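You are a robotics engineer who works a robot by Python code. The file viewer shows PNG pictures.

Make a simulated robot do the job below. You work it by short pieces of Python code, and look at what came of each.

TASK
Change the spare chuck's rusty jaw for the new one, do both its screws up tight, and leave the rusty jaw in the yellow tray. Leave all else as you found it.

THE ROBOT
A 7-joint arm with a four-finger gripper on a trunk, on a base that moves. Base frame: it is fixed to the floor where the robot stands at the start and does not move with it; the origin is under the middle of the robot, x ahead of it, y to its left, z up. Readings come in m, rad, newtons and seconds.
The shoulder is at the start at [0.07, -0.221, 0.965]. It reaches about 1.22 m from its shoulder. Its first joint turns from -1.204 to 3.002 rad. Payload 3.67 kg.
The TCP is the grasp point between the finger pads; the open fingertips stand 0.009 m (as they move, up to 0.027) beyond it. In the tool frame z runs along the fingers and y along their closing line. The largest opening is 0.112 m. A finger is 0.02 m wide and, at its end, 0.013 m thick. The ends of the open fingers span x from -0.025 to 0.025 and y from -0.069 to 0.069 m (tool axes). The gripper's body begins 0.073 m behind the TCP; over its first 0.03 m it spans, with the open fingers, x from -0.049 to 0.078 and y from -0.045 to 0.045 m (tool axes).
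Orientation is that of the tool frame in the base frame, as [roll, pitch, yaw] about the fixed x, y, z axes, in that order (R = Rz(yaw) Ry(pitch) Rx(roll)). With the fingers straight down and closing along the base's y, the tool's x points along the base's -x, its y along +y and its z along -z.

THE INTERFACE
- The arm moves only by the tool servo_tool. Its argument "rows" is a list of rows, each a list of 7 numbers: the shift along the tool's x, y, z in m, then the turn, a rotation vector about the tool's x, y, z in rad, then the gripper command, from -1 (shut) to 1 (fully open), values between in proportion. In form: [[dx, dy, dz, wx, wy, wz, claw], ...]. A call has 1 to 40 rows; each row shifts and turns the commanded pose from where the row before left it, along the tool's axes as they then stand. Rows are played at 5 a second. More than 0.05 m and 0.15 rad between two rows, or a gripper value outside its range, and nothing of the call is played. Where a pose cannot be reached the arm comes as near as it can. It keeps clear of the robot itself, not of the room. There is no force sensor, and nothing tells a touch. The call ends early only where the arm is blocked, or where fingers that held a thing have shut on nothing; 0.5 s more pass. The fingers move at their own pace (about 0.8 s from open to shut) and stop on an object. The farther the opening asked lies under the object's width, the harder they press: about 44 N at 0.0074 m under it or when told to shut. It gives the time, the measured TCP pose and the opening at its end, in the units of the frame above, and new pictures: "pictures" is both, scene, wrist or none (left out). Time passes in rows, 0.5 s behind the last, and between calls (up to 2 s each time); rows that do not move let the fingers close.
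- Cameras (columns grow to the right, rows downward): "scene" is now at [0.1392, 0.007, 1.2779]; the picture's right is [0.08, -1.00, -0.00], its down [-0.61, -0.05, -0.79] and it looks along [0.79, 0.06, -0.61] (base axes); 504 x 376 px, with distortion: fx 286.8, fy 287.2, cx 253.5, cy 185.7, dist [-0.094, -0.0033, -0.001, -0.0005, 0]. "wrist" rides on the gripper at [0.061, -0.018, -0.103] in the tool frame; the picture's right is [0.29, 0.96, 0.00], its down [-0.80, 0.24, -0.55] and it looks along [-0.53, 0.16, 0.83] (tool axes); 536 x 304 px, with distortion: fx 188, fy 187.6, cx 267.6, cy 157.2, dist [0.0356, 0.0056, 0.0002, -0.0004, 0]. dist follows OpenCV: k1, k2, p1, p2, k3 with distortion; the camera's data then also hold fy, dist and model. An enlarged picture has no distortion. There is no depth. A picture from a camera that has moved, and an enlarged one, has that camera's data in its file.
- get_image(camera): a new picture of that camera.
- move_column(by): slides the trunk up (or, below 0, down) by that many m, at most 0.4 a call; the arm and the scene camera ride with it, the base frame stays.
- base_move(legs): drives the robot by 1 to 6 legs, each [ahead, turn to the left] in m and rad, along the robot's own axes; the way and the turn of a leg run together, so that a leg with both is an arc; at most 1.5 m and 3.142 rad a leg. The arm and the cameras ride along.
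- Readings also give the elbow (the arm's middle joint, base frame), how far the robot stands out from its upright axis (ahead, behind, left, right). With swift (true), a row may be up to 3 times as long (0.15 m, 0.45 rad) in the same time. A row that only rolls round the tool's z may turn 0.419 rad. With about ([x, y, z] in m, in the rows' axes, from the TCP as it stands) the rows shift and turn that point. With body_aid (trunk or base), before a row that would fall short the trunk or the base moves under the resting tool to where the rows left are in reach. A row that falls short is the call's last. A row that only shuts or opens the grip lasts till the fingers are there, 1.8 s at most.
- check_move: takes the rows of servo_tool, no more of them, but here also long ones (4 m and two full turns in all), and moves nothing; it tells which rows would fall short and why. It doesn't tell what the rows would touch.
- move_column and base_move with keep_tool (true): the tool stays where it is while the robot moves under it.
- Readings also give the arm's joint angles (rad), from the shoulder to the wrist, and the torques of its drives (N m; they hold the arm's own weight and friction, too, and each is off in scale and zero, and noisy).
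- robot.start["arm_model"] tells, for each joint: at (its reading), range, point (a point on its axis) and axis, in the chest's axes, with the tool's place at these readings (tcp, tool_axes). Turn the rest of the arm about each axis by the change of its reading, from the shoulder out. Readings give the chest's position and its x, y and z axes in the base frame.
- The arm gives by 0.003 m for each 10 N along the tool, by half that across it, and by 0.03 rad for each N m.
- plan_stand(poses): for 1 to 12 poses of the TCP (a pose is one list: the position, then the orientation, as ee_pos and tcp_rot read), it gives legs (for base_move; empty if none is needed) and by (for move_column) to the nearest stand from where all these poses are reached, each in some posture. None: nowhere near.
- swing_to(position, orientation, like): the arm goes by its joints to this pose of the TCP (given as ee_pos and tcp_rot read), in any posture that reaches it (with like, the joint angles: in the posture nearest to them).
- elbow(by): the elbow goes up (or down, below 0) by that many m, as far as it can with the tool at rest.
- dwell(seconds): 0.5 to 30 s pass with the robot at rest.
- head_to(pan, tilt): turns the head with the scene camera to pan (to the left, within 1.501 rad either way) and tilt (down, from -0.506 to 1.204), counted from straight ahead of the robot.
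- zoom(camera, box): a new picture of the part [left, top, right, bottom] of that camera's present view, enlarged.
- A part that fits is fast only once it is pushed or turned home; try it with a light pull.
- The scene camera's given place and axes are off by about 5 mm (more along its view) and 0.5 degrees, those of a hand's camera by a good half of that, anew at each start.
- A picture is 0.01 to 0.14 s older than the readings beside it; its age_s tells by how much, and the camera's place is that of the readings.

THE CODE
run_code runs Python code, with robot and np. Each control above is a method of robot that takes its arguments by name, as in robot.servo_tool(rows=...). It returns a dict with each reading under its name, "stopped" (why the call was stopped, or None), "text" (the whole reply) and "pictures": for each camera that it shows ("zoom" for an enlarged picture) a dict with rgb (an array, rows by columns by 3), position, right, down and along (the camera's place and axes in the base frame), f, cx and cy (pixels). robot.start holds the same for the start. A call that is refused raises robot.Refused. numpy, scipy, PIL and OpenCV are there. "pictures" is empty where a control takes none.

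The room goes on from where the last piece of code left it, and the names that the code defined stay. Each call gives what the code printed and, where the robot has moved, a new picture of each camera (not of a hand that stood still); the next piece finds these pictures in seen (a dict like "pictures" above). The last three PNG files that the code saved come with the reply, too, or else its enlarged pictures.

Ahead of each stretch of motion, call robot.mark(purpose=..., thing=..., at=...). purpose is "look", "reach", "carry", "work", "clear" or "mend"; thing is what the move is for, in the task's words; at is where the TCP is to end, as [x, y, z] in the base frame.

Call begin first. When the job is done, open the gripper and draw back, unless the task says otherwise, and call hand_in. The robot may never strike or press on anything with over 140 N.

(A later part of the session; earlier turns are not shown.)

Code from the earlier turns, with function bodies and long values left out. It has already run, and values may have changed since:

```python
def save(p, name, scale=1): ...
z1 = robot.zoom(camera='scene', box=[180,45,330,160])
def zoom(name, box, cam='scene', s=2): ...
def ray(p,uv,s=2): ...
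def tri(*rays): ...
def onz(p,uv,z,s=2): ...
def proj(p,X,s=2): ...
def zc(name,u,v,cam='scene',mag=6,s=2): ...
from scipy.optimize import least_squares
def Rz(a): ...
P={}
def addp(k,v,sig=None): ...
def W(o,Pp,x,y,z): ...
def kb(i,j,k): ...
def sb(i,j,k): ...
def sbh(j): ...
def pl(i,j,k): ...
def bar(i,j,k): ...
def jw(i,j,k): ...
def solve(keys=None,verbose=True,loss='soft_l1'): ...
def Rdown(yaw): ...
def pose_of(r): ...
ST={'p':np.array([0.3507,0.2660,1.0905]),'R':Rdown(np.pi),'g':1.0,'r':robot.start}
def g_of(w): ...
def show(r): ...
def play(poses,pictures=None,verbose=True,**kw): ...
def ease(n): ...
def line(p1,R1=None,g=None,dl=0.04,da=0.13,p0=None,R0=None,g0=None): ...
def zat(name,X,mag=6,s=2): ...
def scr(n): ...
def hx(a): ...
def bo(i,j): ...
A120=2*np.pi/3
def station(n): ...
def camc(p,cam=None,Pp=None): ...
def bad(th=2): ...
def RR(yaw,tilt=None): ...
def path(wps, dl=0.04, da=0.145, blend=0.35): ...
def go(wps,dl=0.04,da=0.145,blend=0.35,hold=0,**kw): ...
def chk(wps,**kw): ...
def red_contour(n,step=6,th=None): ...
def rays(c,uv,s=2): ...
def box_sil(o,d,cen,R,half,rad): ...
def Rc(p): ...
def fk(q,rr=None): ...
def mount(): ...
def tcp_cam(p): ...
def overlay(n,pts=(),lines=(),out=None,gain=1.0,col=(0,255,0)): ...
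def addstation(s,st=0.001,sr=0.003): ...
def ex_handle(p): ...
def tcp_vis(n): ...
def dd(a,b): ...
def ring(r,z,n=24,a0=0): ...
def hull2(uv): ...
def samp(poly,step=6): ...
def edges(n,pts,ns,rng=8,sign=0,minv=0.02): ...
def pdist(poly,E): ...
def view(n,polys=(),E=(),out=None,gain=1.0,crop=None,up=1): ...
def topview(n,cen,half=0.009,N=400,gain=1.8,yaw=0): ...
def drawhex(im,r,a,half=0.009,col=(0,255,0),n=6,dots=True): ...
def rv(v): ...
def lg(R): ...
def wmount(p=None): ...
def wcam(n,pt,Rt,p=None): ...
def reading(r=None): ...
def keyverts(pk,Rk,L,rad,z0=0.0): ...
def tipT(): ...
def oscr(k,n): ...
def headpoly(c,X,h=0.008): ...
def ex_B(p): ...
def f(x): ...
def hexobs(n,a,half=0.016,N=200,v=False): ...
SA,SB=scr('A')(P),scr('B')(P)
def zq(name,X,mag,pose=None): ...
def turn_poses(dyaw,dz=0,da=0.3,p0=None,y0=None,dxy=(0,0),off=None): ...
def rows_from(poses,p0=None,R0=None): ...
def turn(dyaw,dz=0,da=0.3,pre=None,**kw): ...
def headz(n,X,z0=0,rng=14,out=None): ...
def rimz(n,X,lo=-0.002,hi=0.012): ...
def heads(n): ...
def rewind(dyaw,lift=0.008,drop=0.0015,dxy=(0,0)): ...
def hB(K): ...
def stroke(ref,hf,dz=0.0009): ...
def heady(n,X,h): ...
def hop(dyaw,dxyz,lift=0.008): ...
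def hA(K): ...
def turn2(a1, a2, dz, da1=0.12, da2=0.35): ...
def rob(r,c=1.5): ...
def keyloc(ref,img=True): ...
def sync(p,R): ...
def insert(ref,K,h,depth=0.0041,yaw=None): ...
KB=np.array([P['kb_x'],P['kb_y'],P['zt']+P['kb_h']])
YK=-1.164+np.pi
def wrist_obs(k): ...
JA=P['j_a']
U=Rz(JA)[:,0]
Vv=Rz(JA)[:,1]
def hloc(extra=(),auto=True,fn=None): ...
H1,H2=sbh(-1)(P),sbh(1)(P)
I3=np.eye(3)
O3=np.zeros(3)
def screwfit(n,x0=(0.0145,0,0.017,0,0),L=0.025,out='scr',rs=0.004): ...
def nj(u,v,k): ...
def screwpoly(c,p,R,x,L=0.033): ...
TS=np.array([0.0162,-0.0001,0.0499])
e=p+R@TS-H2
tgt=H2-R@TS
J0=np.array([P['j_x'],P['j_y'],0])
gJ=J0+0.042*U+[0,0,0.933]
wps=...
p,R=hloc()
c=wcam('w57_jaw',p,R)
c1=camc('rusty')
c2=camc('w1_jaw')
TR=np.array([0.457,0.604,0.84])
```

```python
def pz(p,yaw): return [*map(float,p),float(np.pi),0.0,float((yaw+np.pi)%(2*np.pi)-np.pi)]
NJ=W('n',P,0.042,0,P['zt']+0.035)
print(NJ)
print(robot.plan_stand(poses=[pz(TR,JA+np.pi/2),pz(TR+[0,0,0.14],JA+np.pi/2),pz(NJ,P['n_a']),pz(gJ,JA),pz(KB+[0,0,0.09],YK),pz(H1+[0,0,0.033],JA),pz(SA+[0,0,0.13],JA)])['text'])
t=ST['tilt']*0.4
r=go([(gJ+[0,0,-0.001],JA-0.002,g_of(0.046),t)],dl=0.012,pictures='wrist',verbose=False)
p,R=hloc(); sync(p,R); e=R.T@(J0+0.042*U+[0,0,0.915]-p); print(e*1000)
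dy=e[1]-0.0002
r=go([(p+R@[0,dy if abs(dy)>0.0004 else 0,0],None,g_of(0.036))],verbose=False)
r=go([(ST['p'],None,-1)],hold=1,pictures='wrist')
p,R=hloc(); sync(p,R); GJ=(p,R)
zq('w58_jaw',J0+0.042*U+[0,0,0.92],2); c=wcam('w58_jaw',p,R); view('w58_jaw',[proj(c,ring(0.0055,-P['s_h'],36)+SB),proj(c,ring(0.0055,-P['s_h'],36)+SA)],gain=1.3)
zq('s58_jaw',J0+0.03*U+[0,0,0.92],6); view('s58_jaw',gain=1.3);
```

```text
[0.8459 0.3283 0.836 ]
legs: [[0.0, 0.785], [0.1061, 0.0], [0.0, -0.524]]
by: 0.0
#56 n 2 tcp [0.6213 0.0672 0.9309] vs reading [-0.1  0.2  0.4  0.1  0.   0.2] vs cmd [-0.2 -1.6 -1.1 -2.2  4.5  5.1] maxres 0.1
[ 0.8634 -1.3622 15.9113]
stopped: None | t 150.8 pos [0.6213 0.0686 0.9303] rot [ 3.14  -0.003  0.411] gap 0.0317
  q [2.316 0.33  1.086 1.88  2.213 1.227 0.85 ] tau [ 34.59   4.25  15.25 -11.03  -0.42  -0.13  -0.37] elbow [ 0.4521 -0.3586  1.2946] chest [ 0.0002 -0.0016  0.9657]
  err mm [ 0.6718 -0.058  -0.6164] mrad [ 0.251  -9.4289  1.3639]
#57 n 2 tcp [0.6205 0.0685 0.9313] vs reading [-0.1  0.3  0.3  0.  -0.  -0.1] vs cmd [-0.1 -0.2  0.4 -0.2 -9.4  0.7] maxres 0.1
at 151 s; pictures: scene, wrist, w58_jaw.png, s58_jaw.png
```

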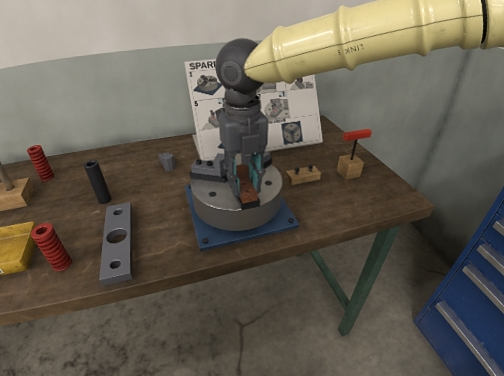

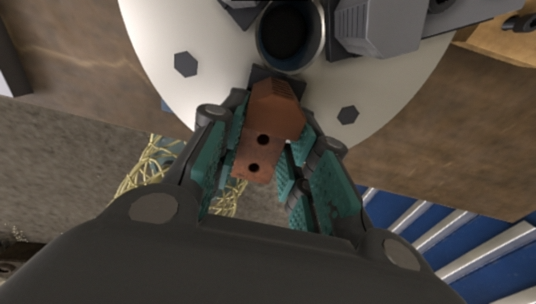

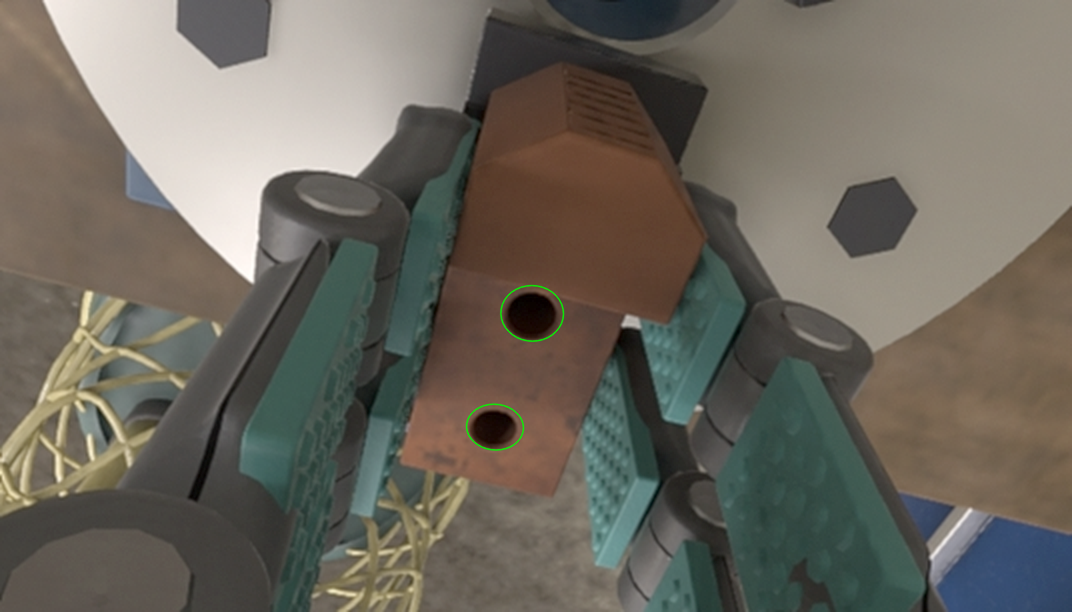

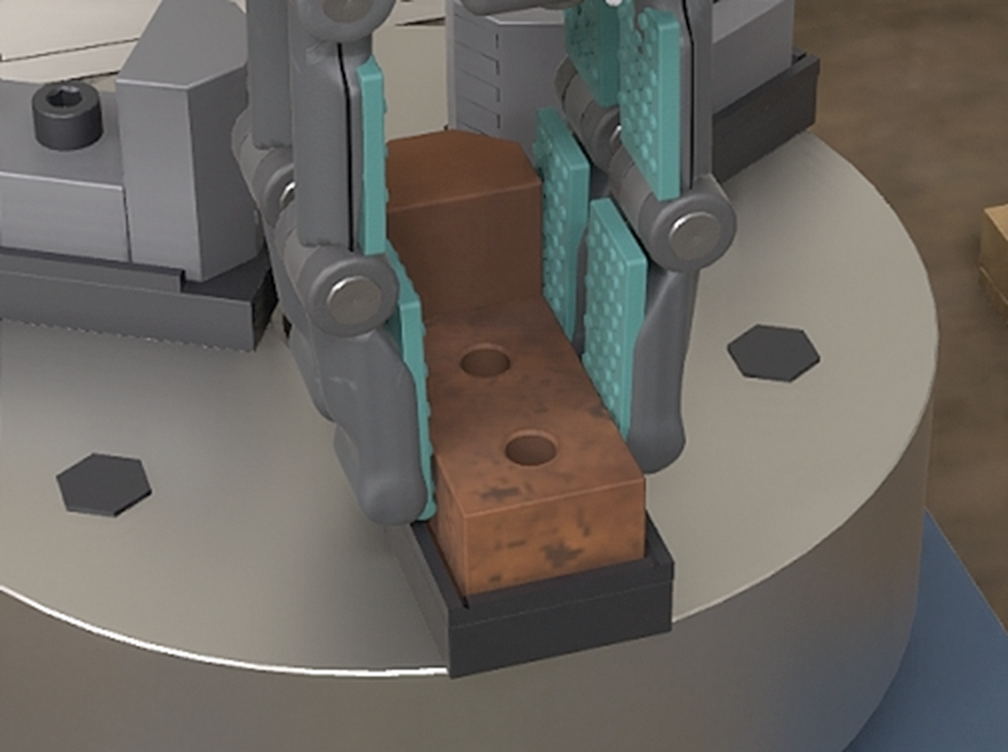

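```python
robot.mark(purpose='carry',thing='rusty jaw to the yellow tray',at=list(map(float,TR)))
r=go([(ST['p']+[0,0,0.085],None,None)],dl=0.018,pictures='wrist')
p,R=hloc(); sync(p,R)
zq('s59_seat',J0+0.04*U+[0,0,0.90],9); view('s59_seat',gain=1.6)
for th in (0.3,0.4,0.5,0.6):
    Q=Rz(-th); print(th,end=' ')
    chk([(Q@(TR+[0,0,0.16]),JA+np.pi/2-th,None),(Q@TR,None,None),(Q@(TR+[0,0,0.16]),None,None),(Q@(NJ+[0,0,0.16]),P['n_a']-th,None),(Q@NJ,None,None)])
```

```text
stopped: None | t 152.7 pos [0.6205 0.0671 1.016 ] rot [ 3.14  -0.003  0.409] gap 0.0317
  q [2.382 0.342 1.145 1.801 2.299 1.353 0.798] tau [ 34.58   4.47  16.1  -13.19  -0.4   -0.15  -0.36] elbow [ 0.4263 -0.3658  1.318 ] chest [ 0.0004 -0.0016  0.9657]
  err mm [-0.0174 -1.3698 -0.2679] mrad [ 0.4528  0.0164 -1.3694]
#58 n 2 tcp [0.6205 0.0684 1.0169] vs reading [ 0.2  0.5 -0.2  0.3 -0.1  0.3] vs cmd [-0.  -0.1  0.7 -0.4  0.1 -1.3] maxres 0.3
0.3 33 every row is in reach
0.4 32 every row is in reach
0.5 31 every row is in reach
0.6 30 every row is in reach
at 153 s; pictures: scene, wrist, s59_seat.png
```

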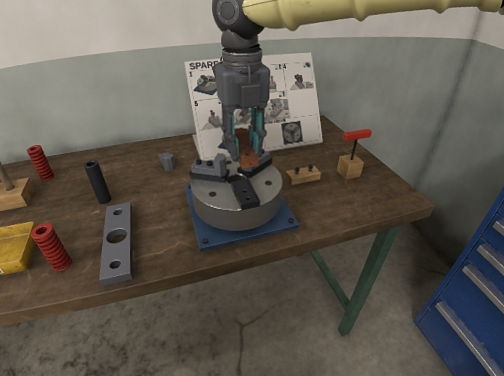

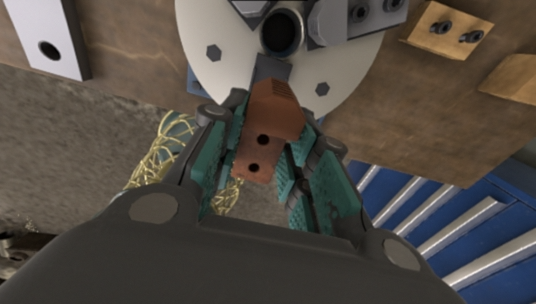

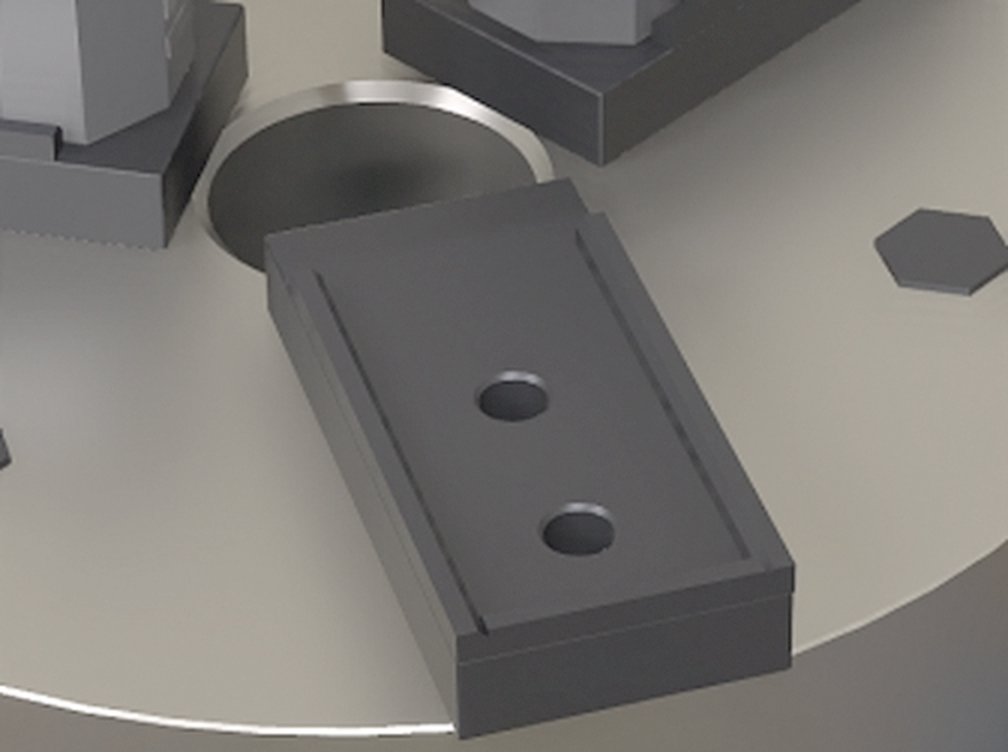

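```python
r=robot.base_move(legs=[[0,0.32]]); print(r['text']); ST['r']=r
sync(*reading()); print(ST['p'],ST['yaw'],ST['tilt'])
zq('s60_tray',TR,3); c=camc('s60_tray')
overlay('s60_tray',[np.array(a) for a in [(0.5419,0.5549,0.83),(0.4335,0.507,0.83),(0.374,0.6537,0.83),(0.457,0.604,0.803)]])
zq('s60_seat',J0+0.04*U+[0,0,0.90],5); overlay('s60_seat',[hx(a)(P) for a in (0,A120,-A120)]+[SA*[1,1,0]+[0,0,0.8975],SB*[1,1,0]+[0,0,0.8975]],gain=1.4)
```

```text
clock: 154.3
ee_pos: [0.5692, 0.259, 1.016]
tcp_rot: [3.14, -0.001, 0.725]
finger_gap: 0.0317
joint angles: [2.382, 0.342, 1.145, 1.801, 2.299, 1.351, 0.798]
joint torques: [35.2, 4.7, 16.67, -13.37, -0.3, -0.04, -0.38]
elbow: [0.5171, -0.2117, 1.319]
trunk travel left (down, up): [-0.414, 0.426]
robot x, y, heading: [0.0003, 0.001, 0.316]
stands out: [0.695, 0.28, 0.3, 0.448]
chest position: [0.0008, -0.0013, 0.9657]
chest axes: [[0.9495, 0.3139, -0.0006], [-0.3139, 0.9495, 0.0001], [0.0006, 0.0, 1.0]]
head pan, tilt: [0.08, 0.658]
[0.5693 0.2601 1.017 ] 0.7275384533405578 [ 0.0001 -0.0015  0.    ]
at 154 s; pictures: scene, wrist, s60_tray.png, s60_seat.png
```

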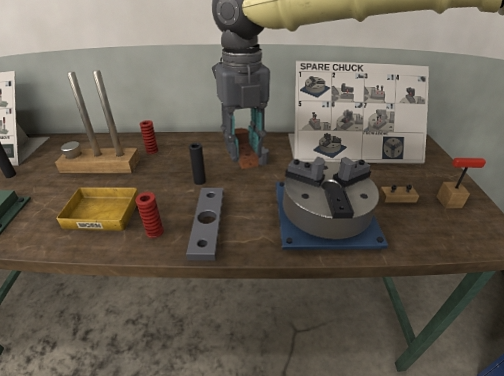

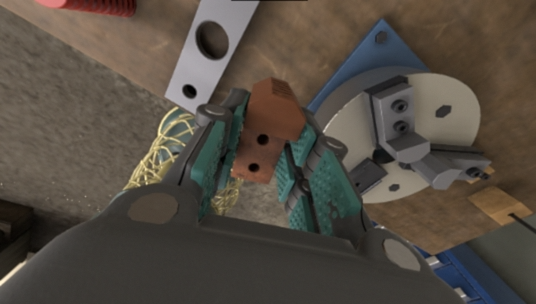

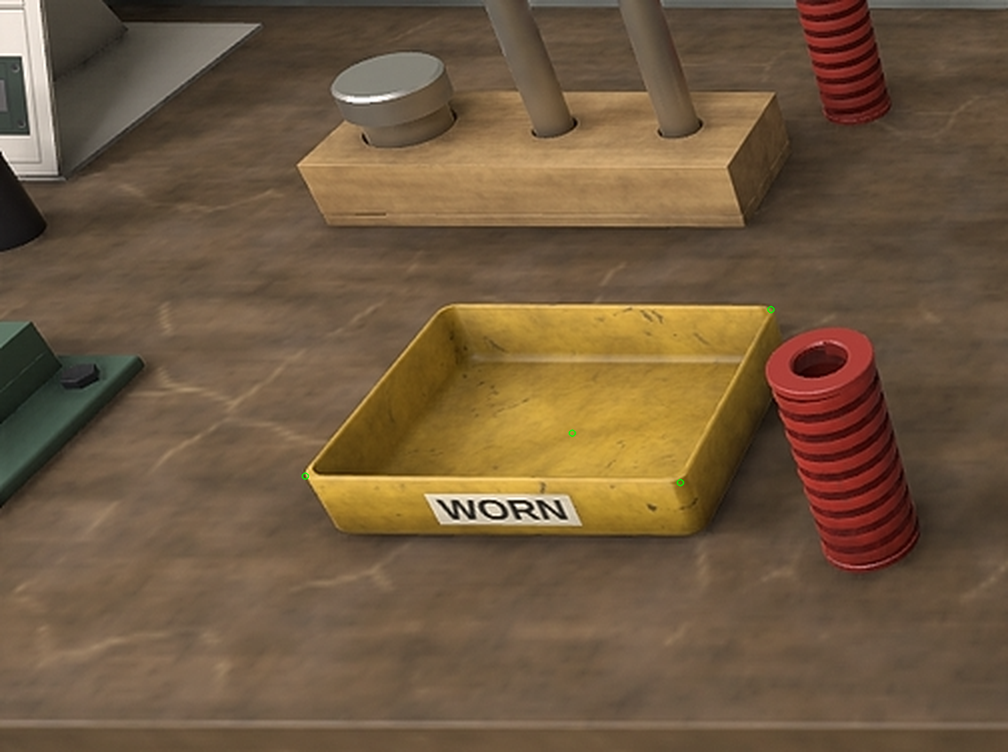

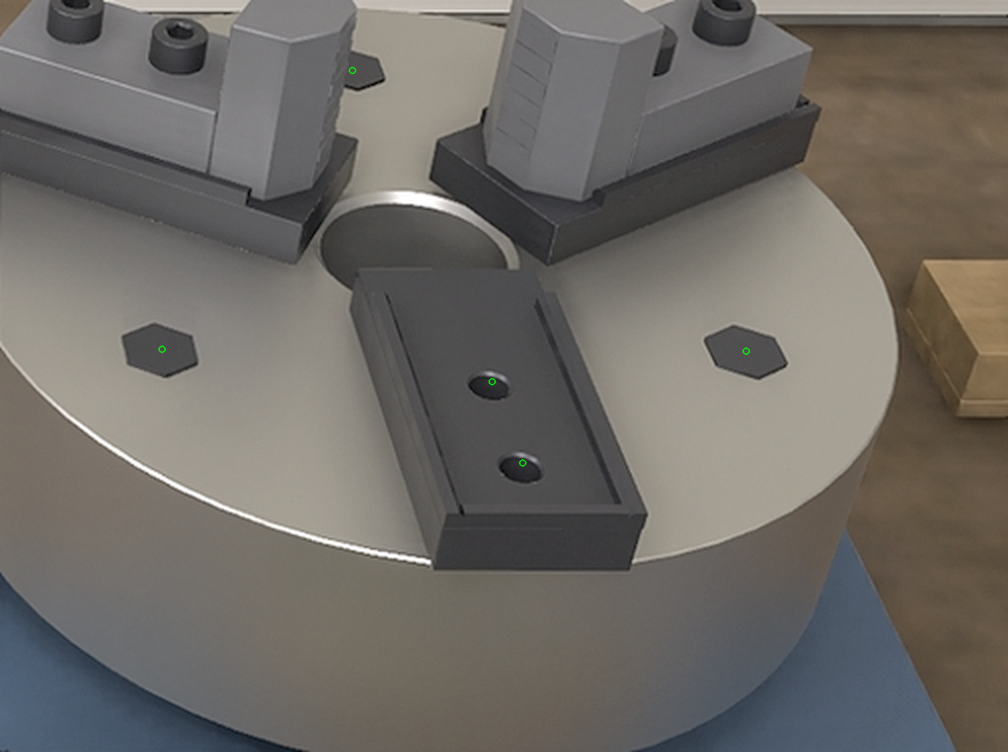

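```python
YT=JA+np.pi/2
wps=[(np.r_[TR[:2],0.99],YT-0.1,None,np.zeros(3)),(np.r_[TR[:2],0.85],YT,None)]
chk(wps)
L,x=path(wps,dl=0.04,blend=0.45)
L+=[(np.r_[TR[:2],z],L[-1][1],-1) for z in (0.844,0.8405,0.838)]
r=play(L,pictures='wrist'); ST['yaw']=YT; ST['tilt']=np.zeros(3)
print(dd(reading(),(ST['p'],ST['R'])))
zq('s61_tray',TR,5); view('s61_tray');
```

```text
15 every row is in reach
stopped: None | t 158.1 pos [0.4557 0.6044 0.8401] rot [3.14  0.003 1.979] gap 0.0317
  q [ 1.967 -0.304  1.302  1.229  2.066  1.36  -0.234] tau [38.77 16.72 17.7  -9.29 -0.36 -0.05 -0.34] elbow [0.5079 0.1318 1.1445] chest [-0.0005 -0.0008  0.9661]
  err mm [-1.3  0.4  2.1] mrad [-2.1235 -2.6509  1.6954]
[-2.   0.7  1.6 -0.8 -2.   1.4]
at 158 s; pictures: scene, wrist, s61_tray.png
```

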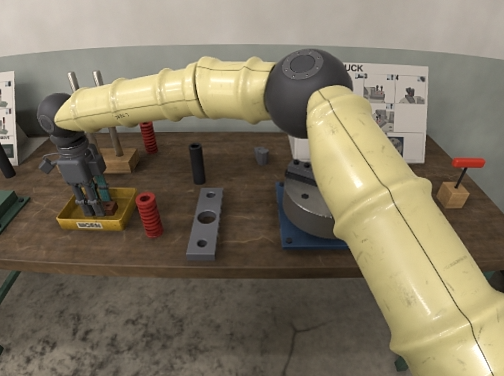

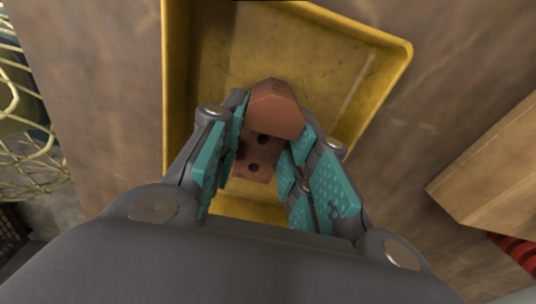

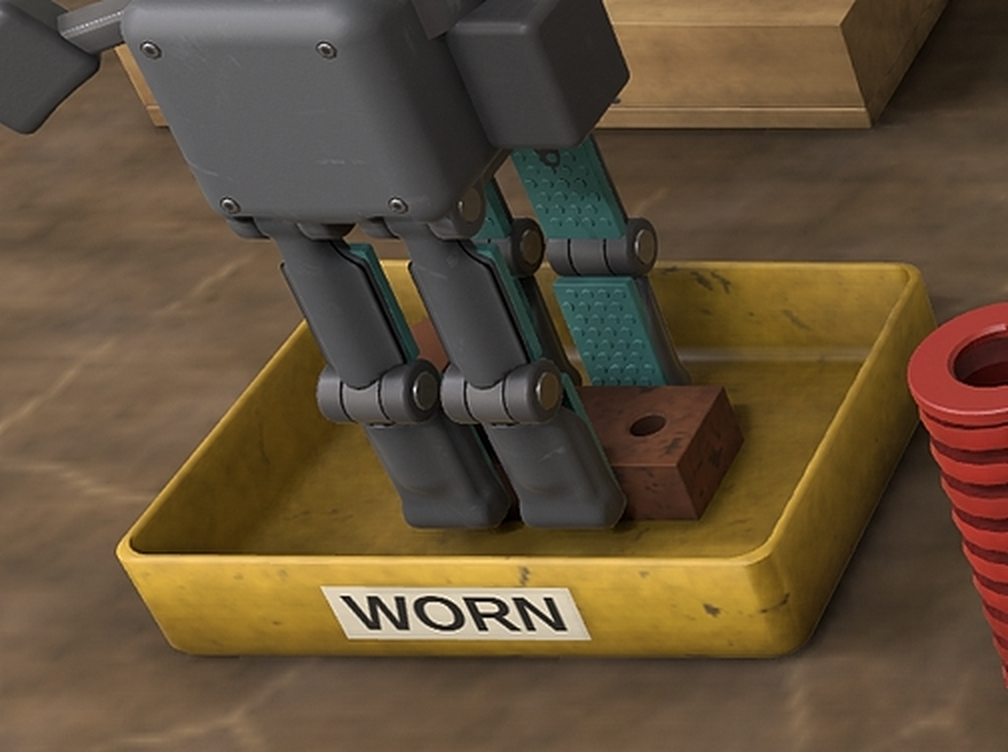

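```python
zq('s61_new',NJ+[0,0,-0.015],10)
r=go([(ST['p']+[0,0,-0.0022],None,None)],pictures='wrist')
robot.mark(purpose='clear',thing='rusty jaw',at=list(map(float,TR+[0,0,0.1])))
r=go([(ST['p'],None,g_of(0.052))],pictures='wrist',verbose=False); sync(*reading())
NJ=W('n',P,0.042,0,P['zt']+0.0355); YN=P['n_a']
robot.mark(purpose='reach',thing='new jaw',at=list(map(float,NJ)))
wps=[(np.r_[TR[:2],0.90],YT,None,np.zeros(3)),(np.r_[TR[:2],1.0],YT+0.2,None),(np.r_[NJ[:2],1.0],YN-0.15,g_of(0.058)),(NJ+[0,0,0.05],YN,None)]
chk(wps)
r=go(wps,blend=0.6,pictures='wrist')
zq('w62_new',NJ+[0,0,-0.015],3); view('w62_new',gain=1.3)
zq('s62_tray',TR,5); view('s62_tray'); view('s61_new',gain=1.3);
```

```text
stopped: None | t 158.6 pos [0.4556 0.604  0.8399] rot [3.14  0.    1.978] gap 0.0317
  q [ 1.967 -0.302  1.302  1.232  2.066  1.354 -0.232] tau [35.91 14.62 16.45 -7.    0.01 -0.49 -0.26] elbow [0.5076 0.1345 1.1451] chest [-0.0005 -0.0009  0.9661]
  err mm [-1.4  0.   4.1] mrad [ 0.6303 -1.4626  0.693 ]
21 every row is in reach
stopped: None | t 163.9 pos [0.8461 0.3267 0.8866] rot [ 3.137 -0.004 -2.544] gap 0.058
  q [ 1.803  0.22   1.452  1.107  1.808  1.614 -2.539] tau [49.93  2.51 17.92 -4.51 -0.24 -0.02 -0.31] elbow [ 0.6361 -0.1056  1.0823] chest [ 0.0013 -0.0008  0.9655]
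  err mm [ 0.2264 -1.5572  0.1169] mrad [ 1.5459  5.8909 -0.06  ]
at 164 s; pictures: scene, wrist, w62_new.png, s62_tray.png, s61_new.png
```

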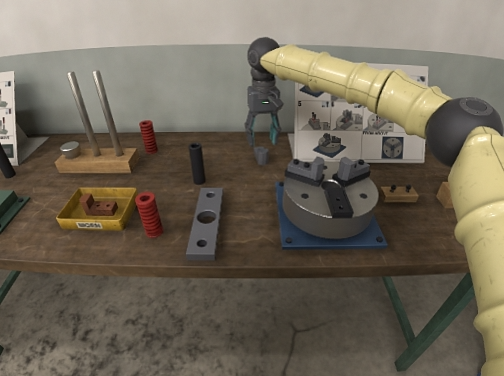

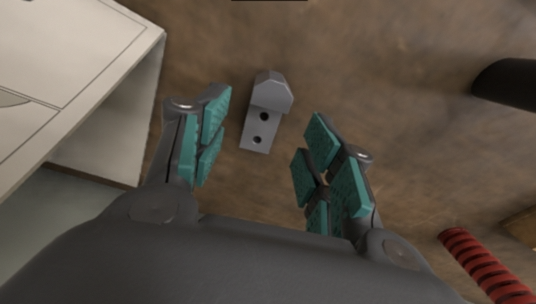

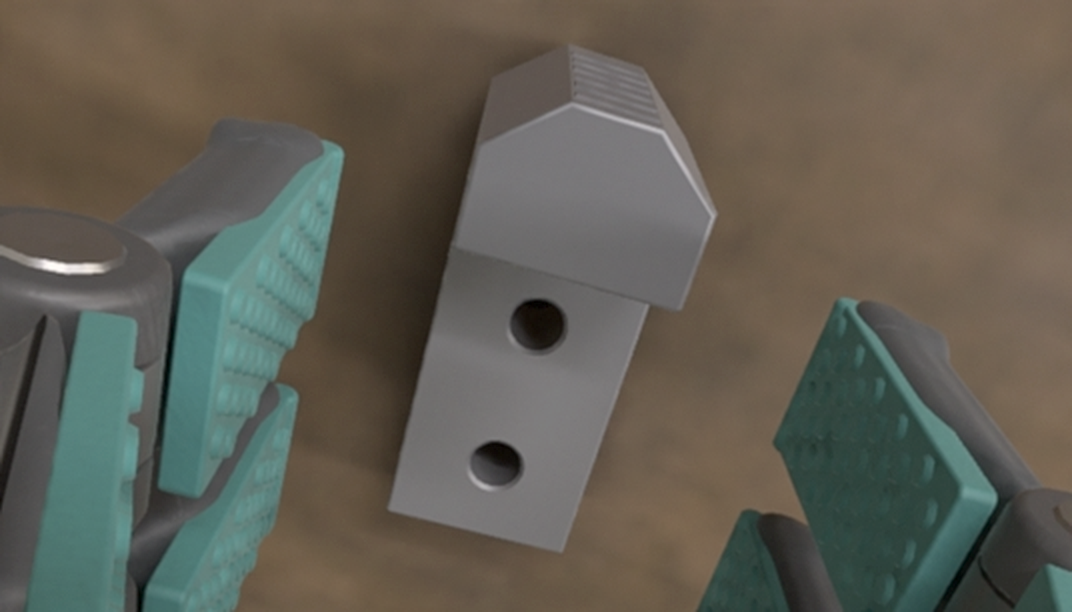

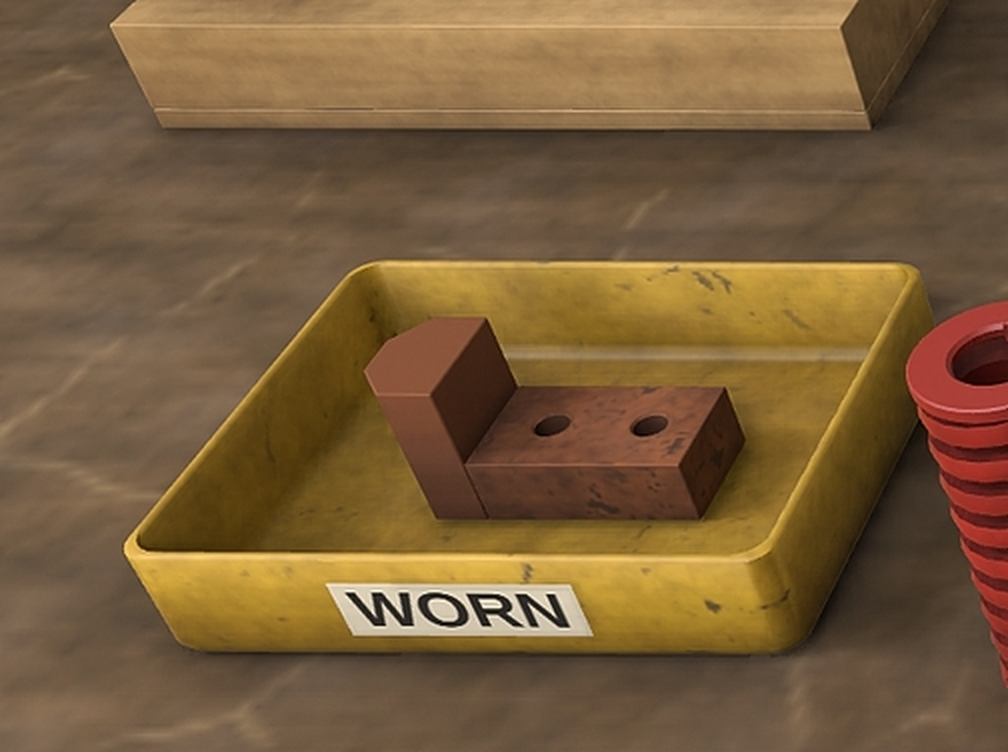

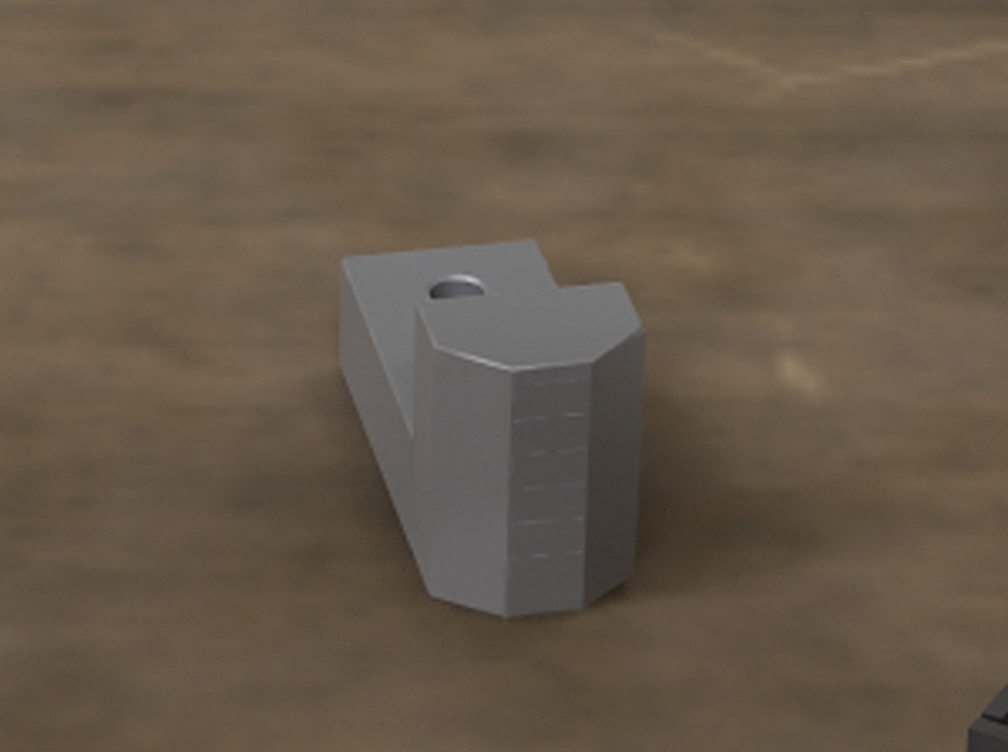

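```python
JW=0.0158; JH=0.0183; JT=JH+0.0244
JP={'oL':(0,JW,JH),'oR':(0,-JW,JH),'hA':(P['sA_u'],0,JH),'hB':(P['sB_u'],0,JH),'sL':(0.0556,JW,JT),'sR':(0.0556,-JW,JT),'cL':(0.0695,JW,JT),'cR':(0.0695,-JW,JT),'nL':(0.0774,0.0059,JT),'nR':(0.0774,-0.0059,JT),'nLb':(0.0774,0.0059,0),'nRb':(0.0774,-0.0059,0),'cLb':(0.0695,JW,0)}
JP={k:np.array(v) for k,v in JP.items()}
ob={'oL':(389,510),'oR':(563,552),'hA':(495.5,466),'hB':(538,326),'sL':(453,245),'sR':(680,310),'cL':(479,145),'cR':(717,214),'nL':(573,103),'nR':(663,131),'nLb':(569,43),'nRb':(644,67),'cLb':(493,77)}
p,R=reading(); c=wcam('w62_new',p,R)
s=least_squares(lambda x:np.concatenate([proj(c,Rz(x[3])@JP[k]+x[:3])-u for k,u in ob.items()]),[P['n_x'],P['n_y'],P['zt'],P['n_a']],x_scale=1e-3)
print(s.x,[P['n_x'],P['n_y'],P['zt'],P['n_a']],s.fun.round(1))
sync(p,R); YN=s.x[3]; NJ=s.x[:3]+Rz(YN)@[0.042,0,0.035]
r=go([(NJ+[0,0,0.025],YN,g_of(0.052),ST['tilt']*0.3),(NJ,YN,g_of(0.044))],dl=0.014,pictures='wrist')
zq('w63_new',NJ+[0,0,-0.012],2.2); view('w63_new',gain=1.3); print(dd(reading(),(NJ,Rdown(YN))))
```

```text
[0.8817 0.3534 0.8002 3.743 ] [0.8805935198855431, 0.3518904211243784, 0.8009831461252143, 3.739236126773534] [ 0.1 -1.5 -0.  -1.   0.9 -1.3 -0.5 -0.4 -0.4  3.9  0.6  3.7 -0.6 -2.6  0.1  0.1  0.1 -1.8  1.6 -1.4 -0.2  1.1 -2.2  0.4  0.3  0.8]
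stopped: None | t 165.6 pos [0.8492 0.3279 0.837 ] rot [-3.139  0.001 -2.543] gap 0.0457
  q [ 1.758  0.223  1.426  1.126  1.775  1.559 -2.536] tau [50.03  2.89 18.06 -3.94 -0.2   0.01 -0.38] elbow [ 0.643  -0.102   1.0572] chest [ 0.0014 -0.0006  0.9655]
  err mm [ 2.1619 -1.7735  1.7681] mrad [-2.0169 -3.8105 -2.805 ]
[ 1.6 -1.3  1.1 -1.7 -2.6 -2.3]
at 166 s; pictures: scene, wrist, w63_new.png
```

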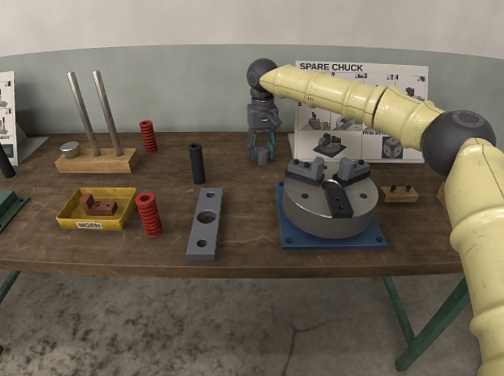

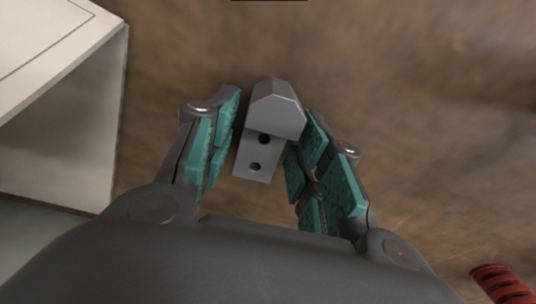

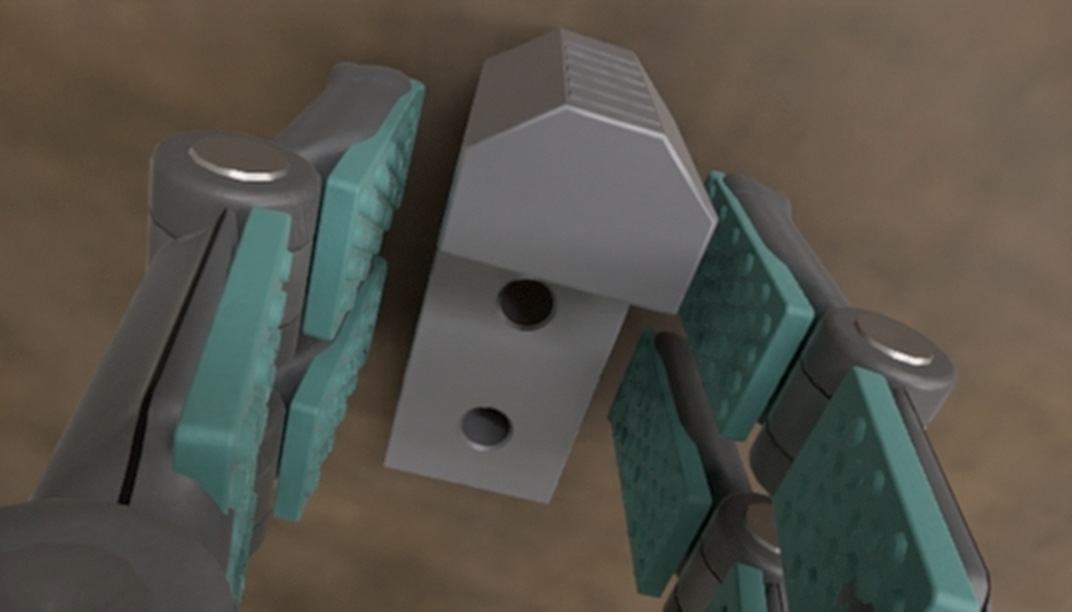

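```python
r=go([(ST['p']+ST['R']@[0,0.0013,0],None,g_of(0.036))],verbose=False)
r=go([(ST['p'],None,-1)],hold=1,pictures='wrist'); GN=reading(); sync(*GN)
zq('w64_new',NJ+[0,0,-0.012],2.2); view('w64_new',gain=1.3); print(ST['tilt'])
```

```text
stopped: None | t 167.2 pos [0.8476 0.3302 0.8363] rot [-3.139 -0.001 -2.543] gap 0.032
  q [ 1.758  0.22   1.426  1.124  1.777  1.559 -2.536] tau [51.08  2.42 18.46 -4.46 -0.18  0.   -0.39] elbow [ 0.641  -0.105   1.0558] chest [ 0.0014 -0.0007  0.9654]
  err mm [ 1.2974 -0.5454  1.0665] mrad [-3.1462 -2.1599 -2.8012]
[-0.0022 -0.0012 -0.    ]
at 167 s; pictures: scene, wrist, w64_new.png
```

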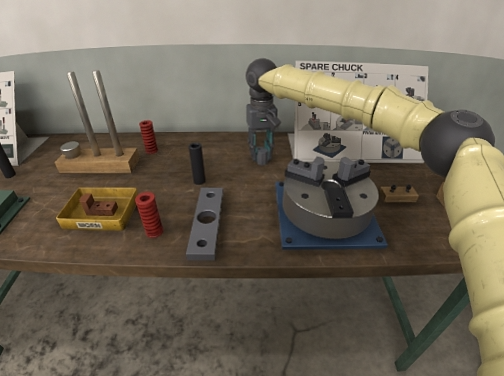

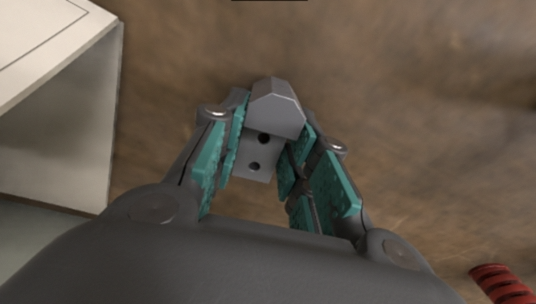

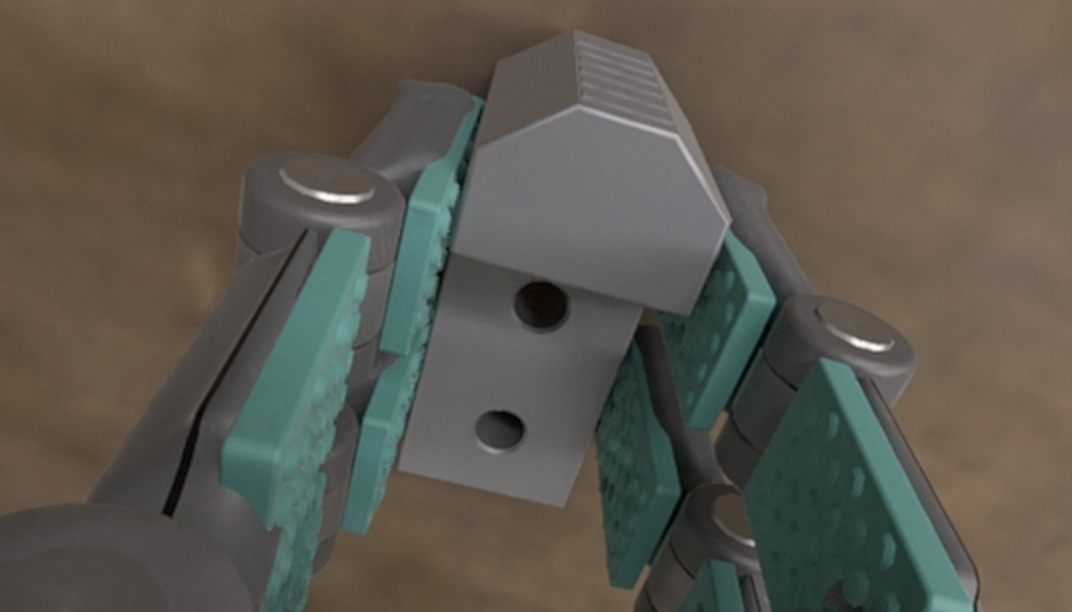

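```python
def jawfit(n,ob,R0):
    c=wcam(n,O3,I3)
    s=least_squares(lambda x:np.concatenate([(proj(c,rv(x[3:])@R0@(JP[k]-[0.042,0,JH])+x[:3])-u)/(1 if k[0]=='h' else 2) for k,u in ob.items()]+[x[3:]/[0.003,0.002,0.006]]),[0,0,0.016,0,0,0],x_scale=1e-3)
    print(s.x*1000,np.sqrt(np.mean(s.fun**2))); return s.x[:3],rv(s.x[3:])@R0
tR,RRu=jawfit('w58_jaw',{'oL':(401,464),'oR':(554,497),'hA':(494.5,429),'hB':(532,315),'sL':(449,266),'sR':(669,323),'cR':(707,241),'nL':(567,129),'nR':(657,156),'nLb':(564,61),'nRb':(632,82),'cLb':(492,90)},GJ[1].T@Rz(JA))
print('rusty origin as seated',(GJ[0]+GJ[1]@tR-(J0+0.042*U+[0,0,P['j_z']]))*1000)
tN,RN=jawfit('w64_new',{'oL':(398,470),'oR':(564,507),'hA':(499.5,432),'hB':(541,306),'sL':(451,252),'sR':(692,316),'cL':(479,146),'cR':(732,224),'nL':(579,105),'nR':(676,134),'nLb':(575,29),'nRb':(649,53),'cLb':(497,62)},GN[1].T@Rz(ST['yaw']))
cw=camc(seen['wrist'],'wrist'); X=onz(cw,(123,21),0.801,1); print('card corner',X,np.linalg.norm((X-ST['p'])[:2]))
cs=camc(seen['scene'],'scene'); c0=camc(z1['pictures']['zoom'],'scene'); print(tri(ray(cs,(296.5,60),1),ray(c0,(48,115))))
```

```text
[ 1.0909 -0.1202 14.6894 -2.363  -0.211  -3.1051] 0.7804821098094301
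rusty origin as seated [0.1161 0.1944 0.7126]
[ 1.1572 -0.0302 16.2212  0.308  -0.601   1.0843] 0.769240166247595
card corner [0.8686 0.2304 0.801 ] 0.10263734770192671
(array([0.9612, 0.274 , 1.0773]), [1.24, 1.24])
at 167 s; pictures: none, as the robot has not moved
```

```python
JC=J0+0.042*U+[0,0,P['j_z']]+[0.0001,0.0002,0.0007]   # where the old jaw's reference point sat
Rt=Rz(JA)@RN.T; print(lg(Rt@Rdown(JA).T))
tgt=JC+[0,0,0.009]-Rdown(JA)@tN
robot.mark(purpose='carry',thing='new jaw to its seat on the chuck',at=list(map(float,tgt-[0,0,0.009])))
wps=[(ST['p']+[0,0,0.04],None,None),([0.83,0.32,1.015],ST['yaw']-0.6,None,np.zeros(3)),(np.r_[tgt[:2],1.015],JA+0.1,None),(tgt+[0,0,0.04],JA,None),(tgt,None,None)]
chk(wps)
r=go(wps,dl=0.03,blend=0.5,pictures='wrist')
p,R=hloc(); sync(p,R); print('jaw-seat',(p+R@tN-JC)*1000,lg(R@RN@Rz(JA).T)*1000)
def jawlines(c,p,R):
    T=lambda V:proj(c,(np.array(V)-[0.042,0,JH])@(R@RN).T+p+R@tN)
    return [T([(0,JW,0),(0,-JW,0),(0,-JW,JH),(0,JW,JH)]),T(ring(0.0052,0,24)+JP['hA']),T(ring(0.0052,0,24)+JP['hB'])]
zq('s65_seat',J0+0.025*U+[0,0,0.91],8); c=camc('s65_seat'); view('s65_seat',jawlines(c,p,R)+[proj(c,ring(0.009,0,6,JA)+hx(-A120)(P))],gain=1.5);
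```

```text
[0.0023 0.0001 0.0011]
28 every row is in reach
stopped: None | t 173.5 pos [0.6221 0.0675 0.9415] rot [-3.138 -0.001  0.412] gap 0.032
  q [2.337 0.73  1.063 2.049 2.086 1.375 1.03 ] tau [ 32.34  -7.73  18.21 -10.15  -0.39  -0.09  -0.32] elbow [ 0.5307 -0.3982  1.2366] chest [ 0.0014 -0.0008  0.966 ]
  err mm [ 1.6473 -1.0249 -0.2901] mrad [3.6939 0.5122 5.4911]
#59 n 2 tcp [0.6215 0.0685 0.9412] vs reading [ 0.3  0.7 -0.   0.3 -0.   0.5] vs cmd [ 1.  -0.  -0.6  4.1  0.6  5.7] maxres 0.3
jaw-seat [0.9911 0.0317 8.4283] [1.7955 0.4701 4.6472]
at 173 s; pictures: scene, wrist, s65_seat.png
```

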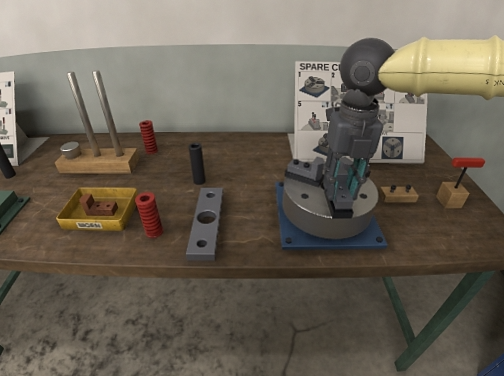

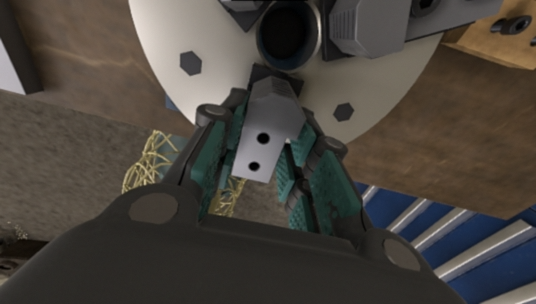

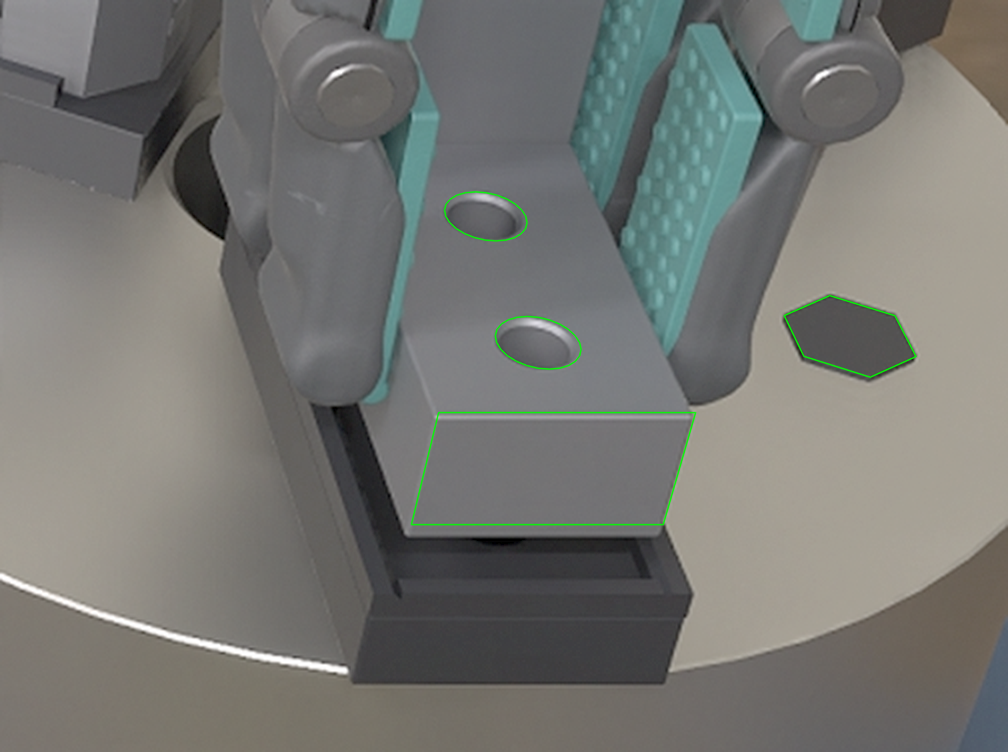

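```python
R2=RR(ST['yaw']-0.004,ST['tilt']); tgt=JC+0.0002*U-R2@tN
r=go([(tgt+[0,0,0.0055],ST['yaw']-0.004,None),(tgt+[0,0,-0.0015],None,None)],dl=0.0025,blend=0.2,pictures='wrist')
p,R=hloc(); print('jaw-seat',Rz(-JA)@(p+R@tN-JC)*1000,lg(R@RN@Rz(JA).T)*1000)
zq('s66_seat',J0+0.025*U+[0,0,0.91],8); c=camc('s66_seat'); view('s66_seat',[proj(c,ring(0.0052,-P['s_h'],36)+SB),proj(c,ring(0.0052,-P['s_h'],36)+SA)],gain=1.5);
```

```text
stopped: None | t 174.7 pos [0.6202 0.0663 0.9326] rot [-3.138  0.     0.407] gap 0.032
  q [2.332 0.731 1.054 2.058 2.077 1.363 1.04 ] tau [ 31.8   -5.91  15.87 -10.16  -1.09   1.14  -0.44] elbow [ 0.528  -0.3986  1.2361] chest [ 0.0014 -0.0007  0.966 ]
  err mm [-0.4466 -2.2358  1.3114] mrad [-0.7949  0.8473 -1.239 ]
#60 n 2 tcp [0.6203 0.068  0.9326] vs reading [ 0.2  0.8 -0.1  0.3  0.   0.6] vs cmd [-0.4 -0.6  1.3  0.2  1.1 -1.1] maxres 0.4
jaw-seat [-0.3695 -0.3714 -0.1854] [ 1.9676  1.5831 -0.4382]
at 175 s; pictures: scene, wrist, s66_seat.png
```

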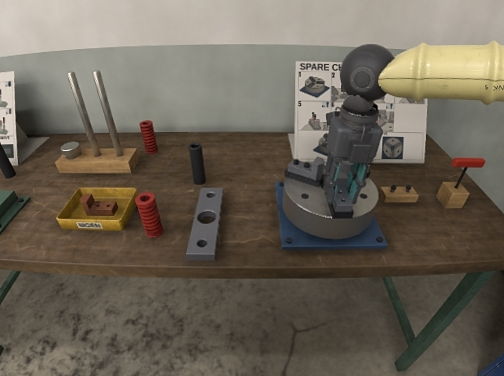

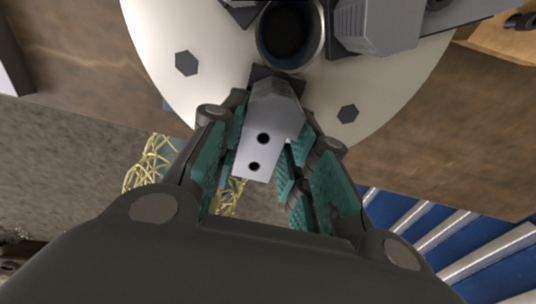

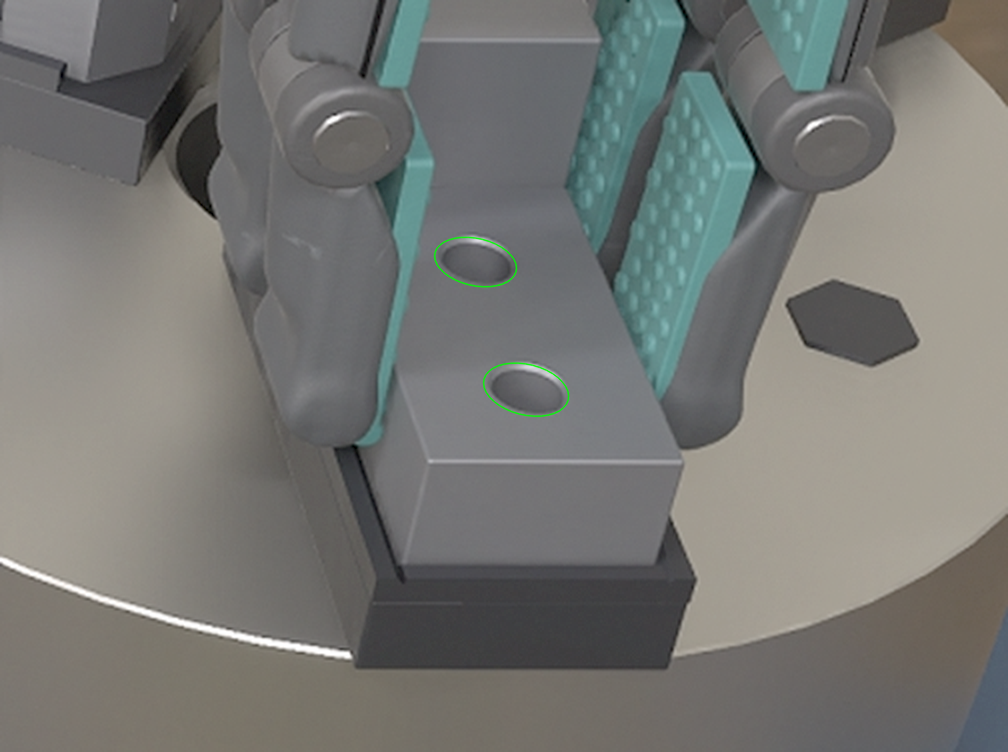

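```python
robot.mark(purpose='clear',thing='new jaw',at=list(map(float,ST['p']+[0,0,0.06])))
r=go([(ST['p'],None,g_of(0.048))],pictures='wrist'); p,R=hloc(); sync(p,R)
g2=H2-0.015*U; g2[2]=0.856
robot.mark(purpose='reach',thing='inner screw in the screw block',at=list(map(float,g2)))
wps=[(ST['p']+[0,0,0.04],JA,None,np.zeros(3)),(ST['p']+[0,0,0.075],None,None),(np.r_[g2[:2],0.99],None,g_of(0.028)),(g2+[0,0,0.022],None,None)]
r=go(wps,blend=0.55,pictures='wrist')
zq('s67_seat',J0+0.04*U+[0,0,0.91],8); c=camc('s67_seat'); view('s67_seat',[proj(c,ring(0.0052,-P['s_h'],36)+SB),proj(c,ring(0.0052,-P['s_h'],36)+SA)],gain=1.5)
zq('w67_blk',H2-0.015*Vv,3); overlay('w67_blk',[sb(i,j,1)(P) for i in(1,-1) for j in (1,-1)]+[H2+[0,0,0.0165]],gain=1.3)
```

```text
stopped: None | t 175.6 pos [0.6216 0.0656 0.9304] rot [-3.14   0.     0.407] gap 0.0479
  q [2.33  0.731 1.052 2.059 2.073 1.363 1.04 ] tau [30.34 -8.44 16.98 -9.23 -0.35 -0.14 -0.29] elbow [ 0.528  -0.3986  1.2361] chest [ 0.0013 -0.0008  0.966 ]
  err mm [ 0.9534 -2.9358 -0.8886] mrad [-2.631   0.0544 -1.2401]
#61 n 2 tcp [0.6209 0.067  0.931 ] vs reading [-0.5  1.   0.9  0.3  0.1  0.4] vs cmd [ 0.2 -1.6 -0.3 -2.3  0.3 -1.8] maxres 0.4
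stopped: None | t 178.5 pos [ 0.7943 -0.0616  0.8796] rot [-3.141  0.     0.407] gap 0.03
  q [2.224 0.888 0.958 1.792 1.941 1.417 0.661] tau [ 34.13 -12.66  19.22  -6.71  -0.35  -0.17  -0.32] elbow [ 0.5326 -0.4648  1.1625] chest [ 0.0015 -0.001   0.9654]
  err mm [2.1301 0.4662 1.6   ] mrad [0.5443 0.2345 0.4894]
at 178 s; pictures: scene, wrist, s67_seat.png, w67_blk.png
```

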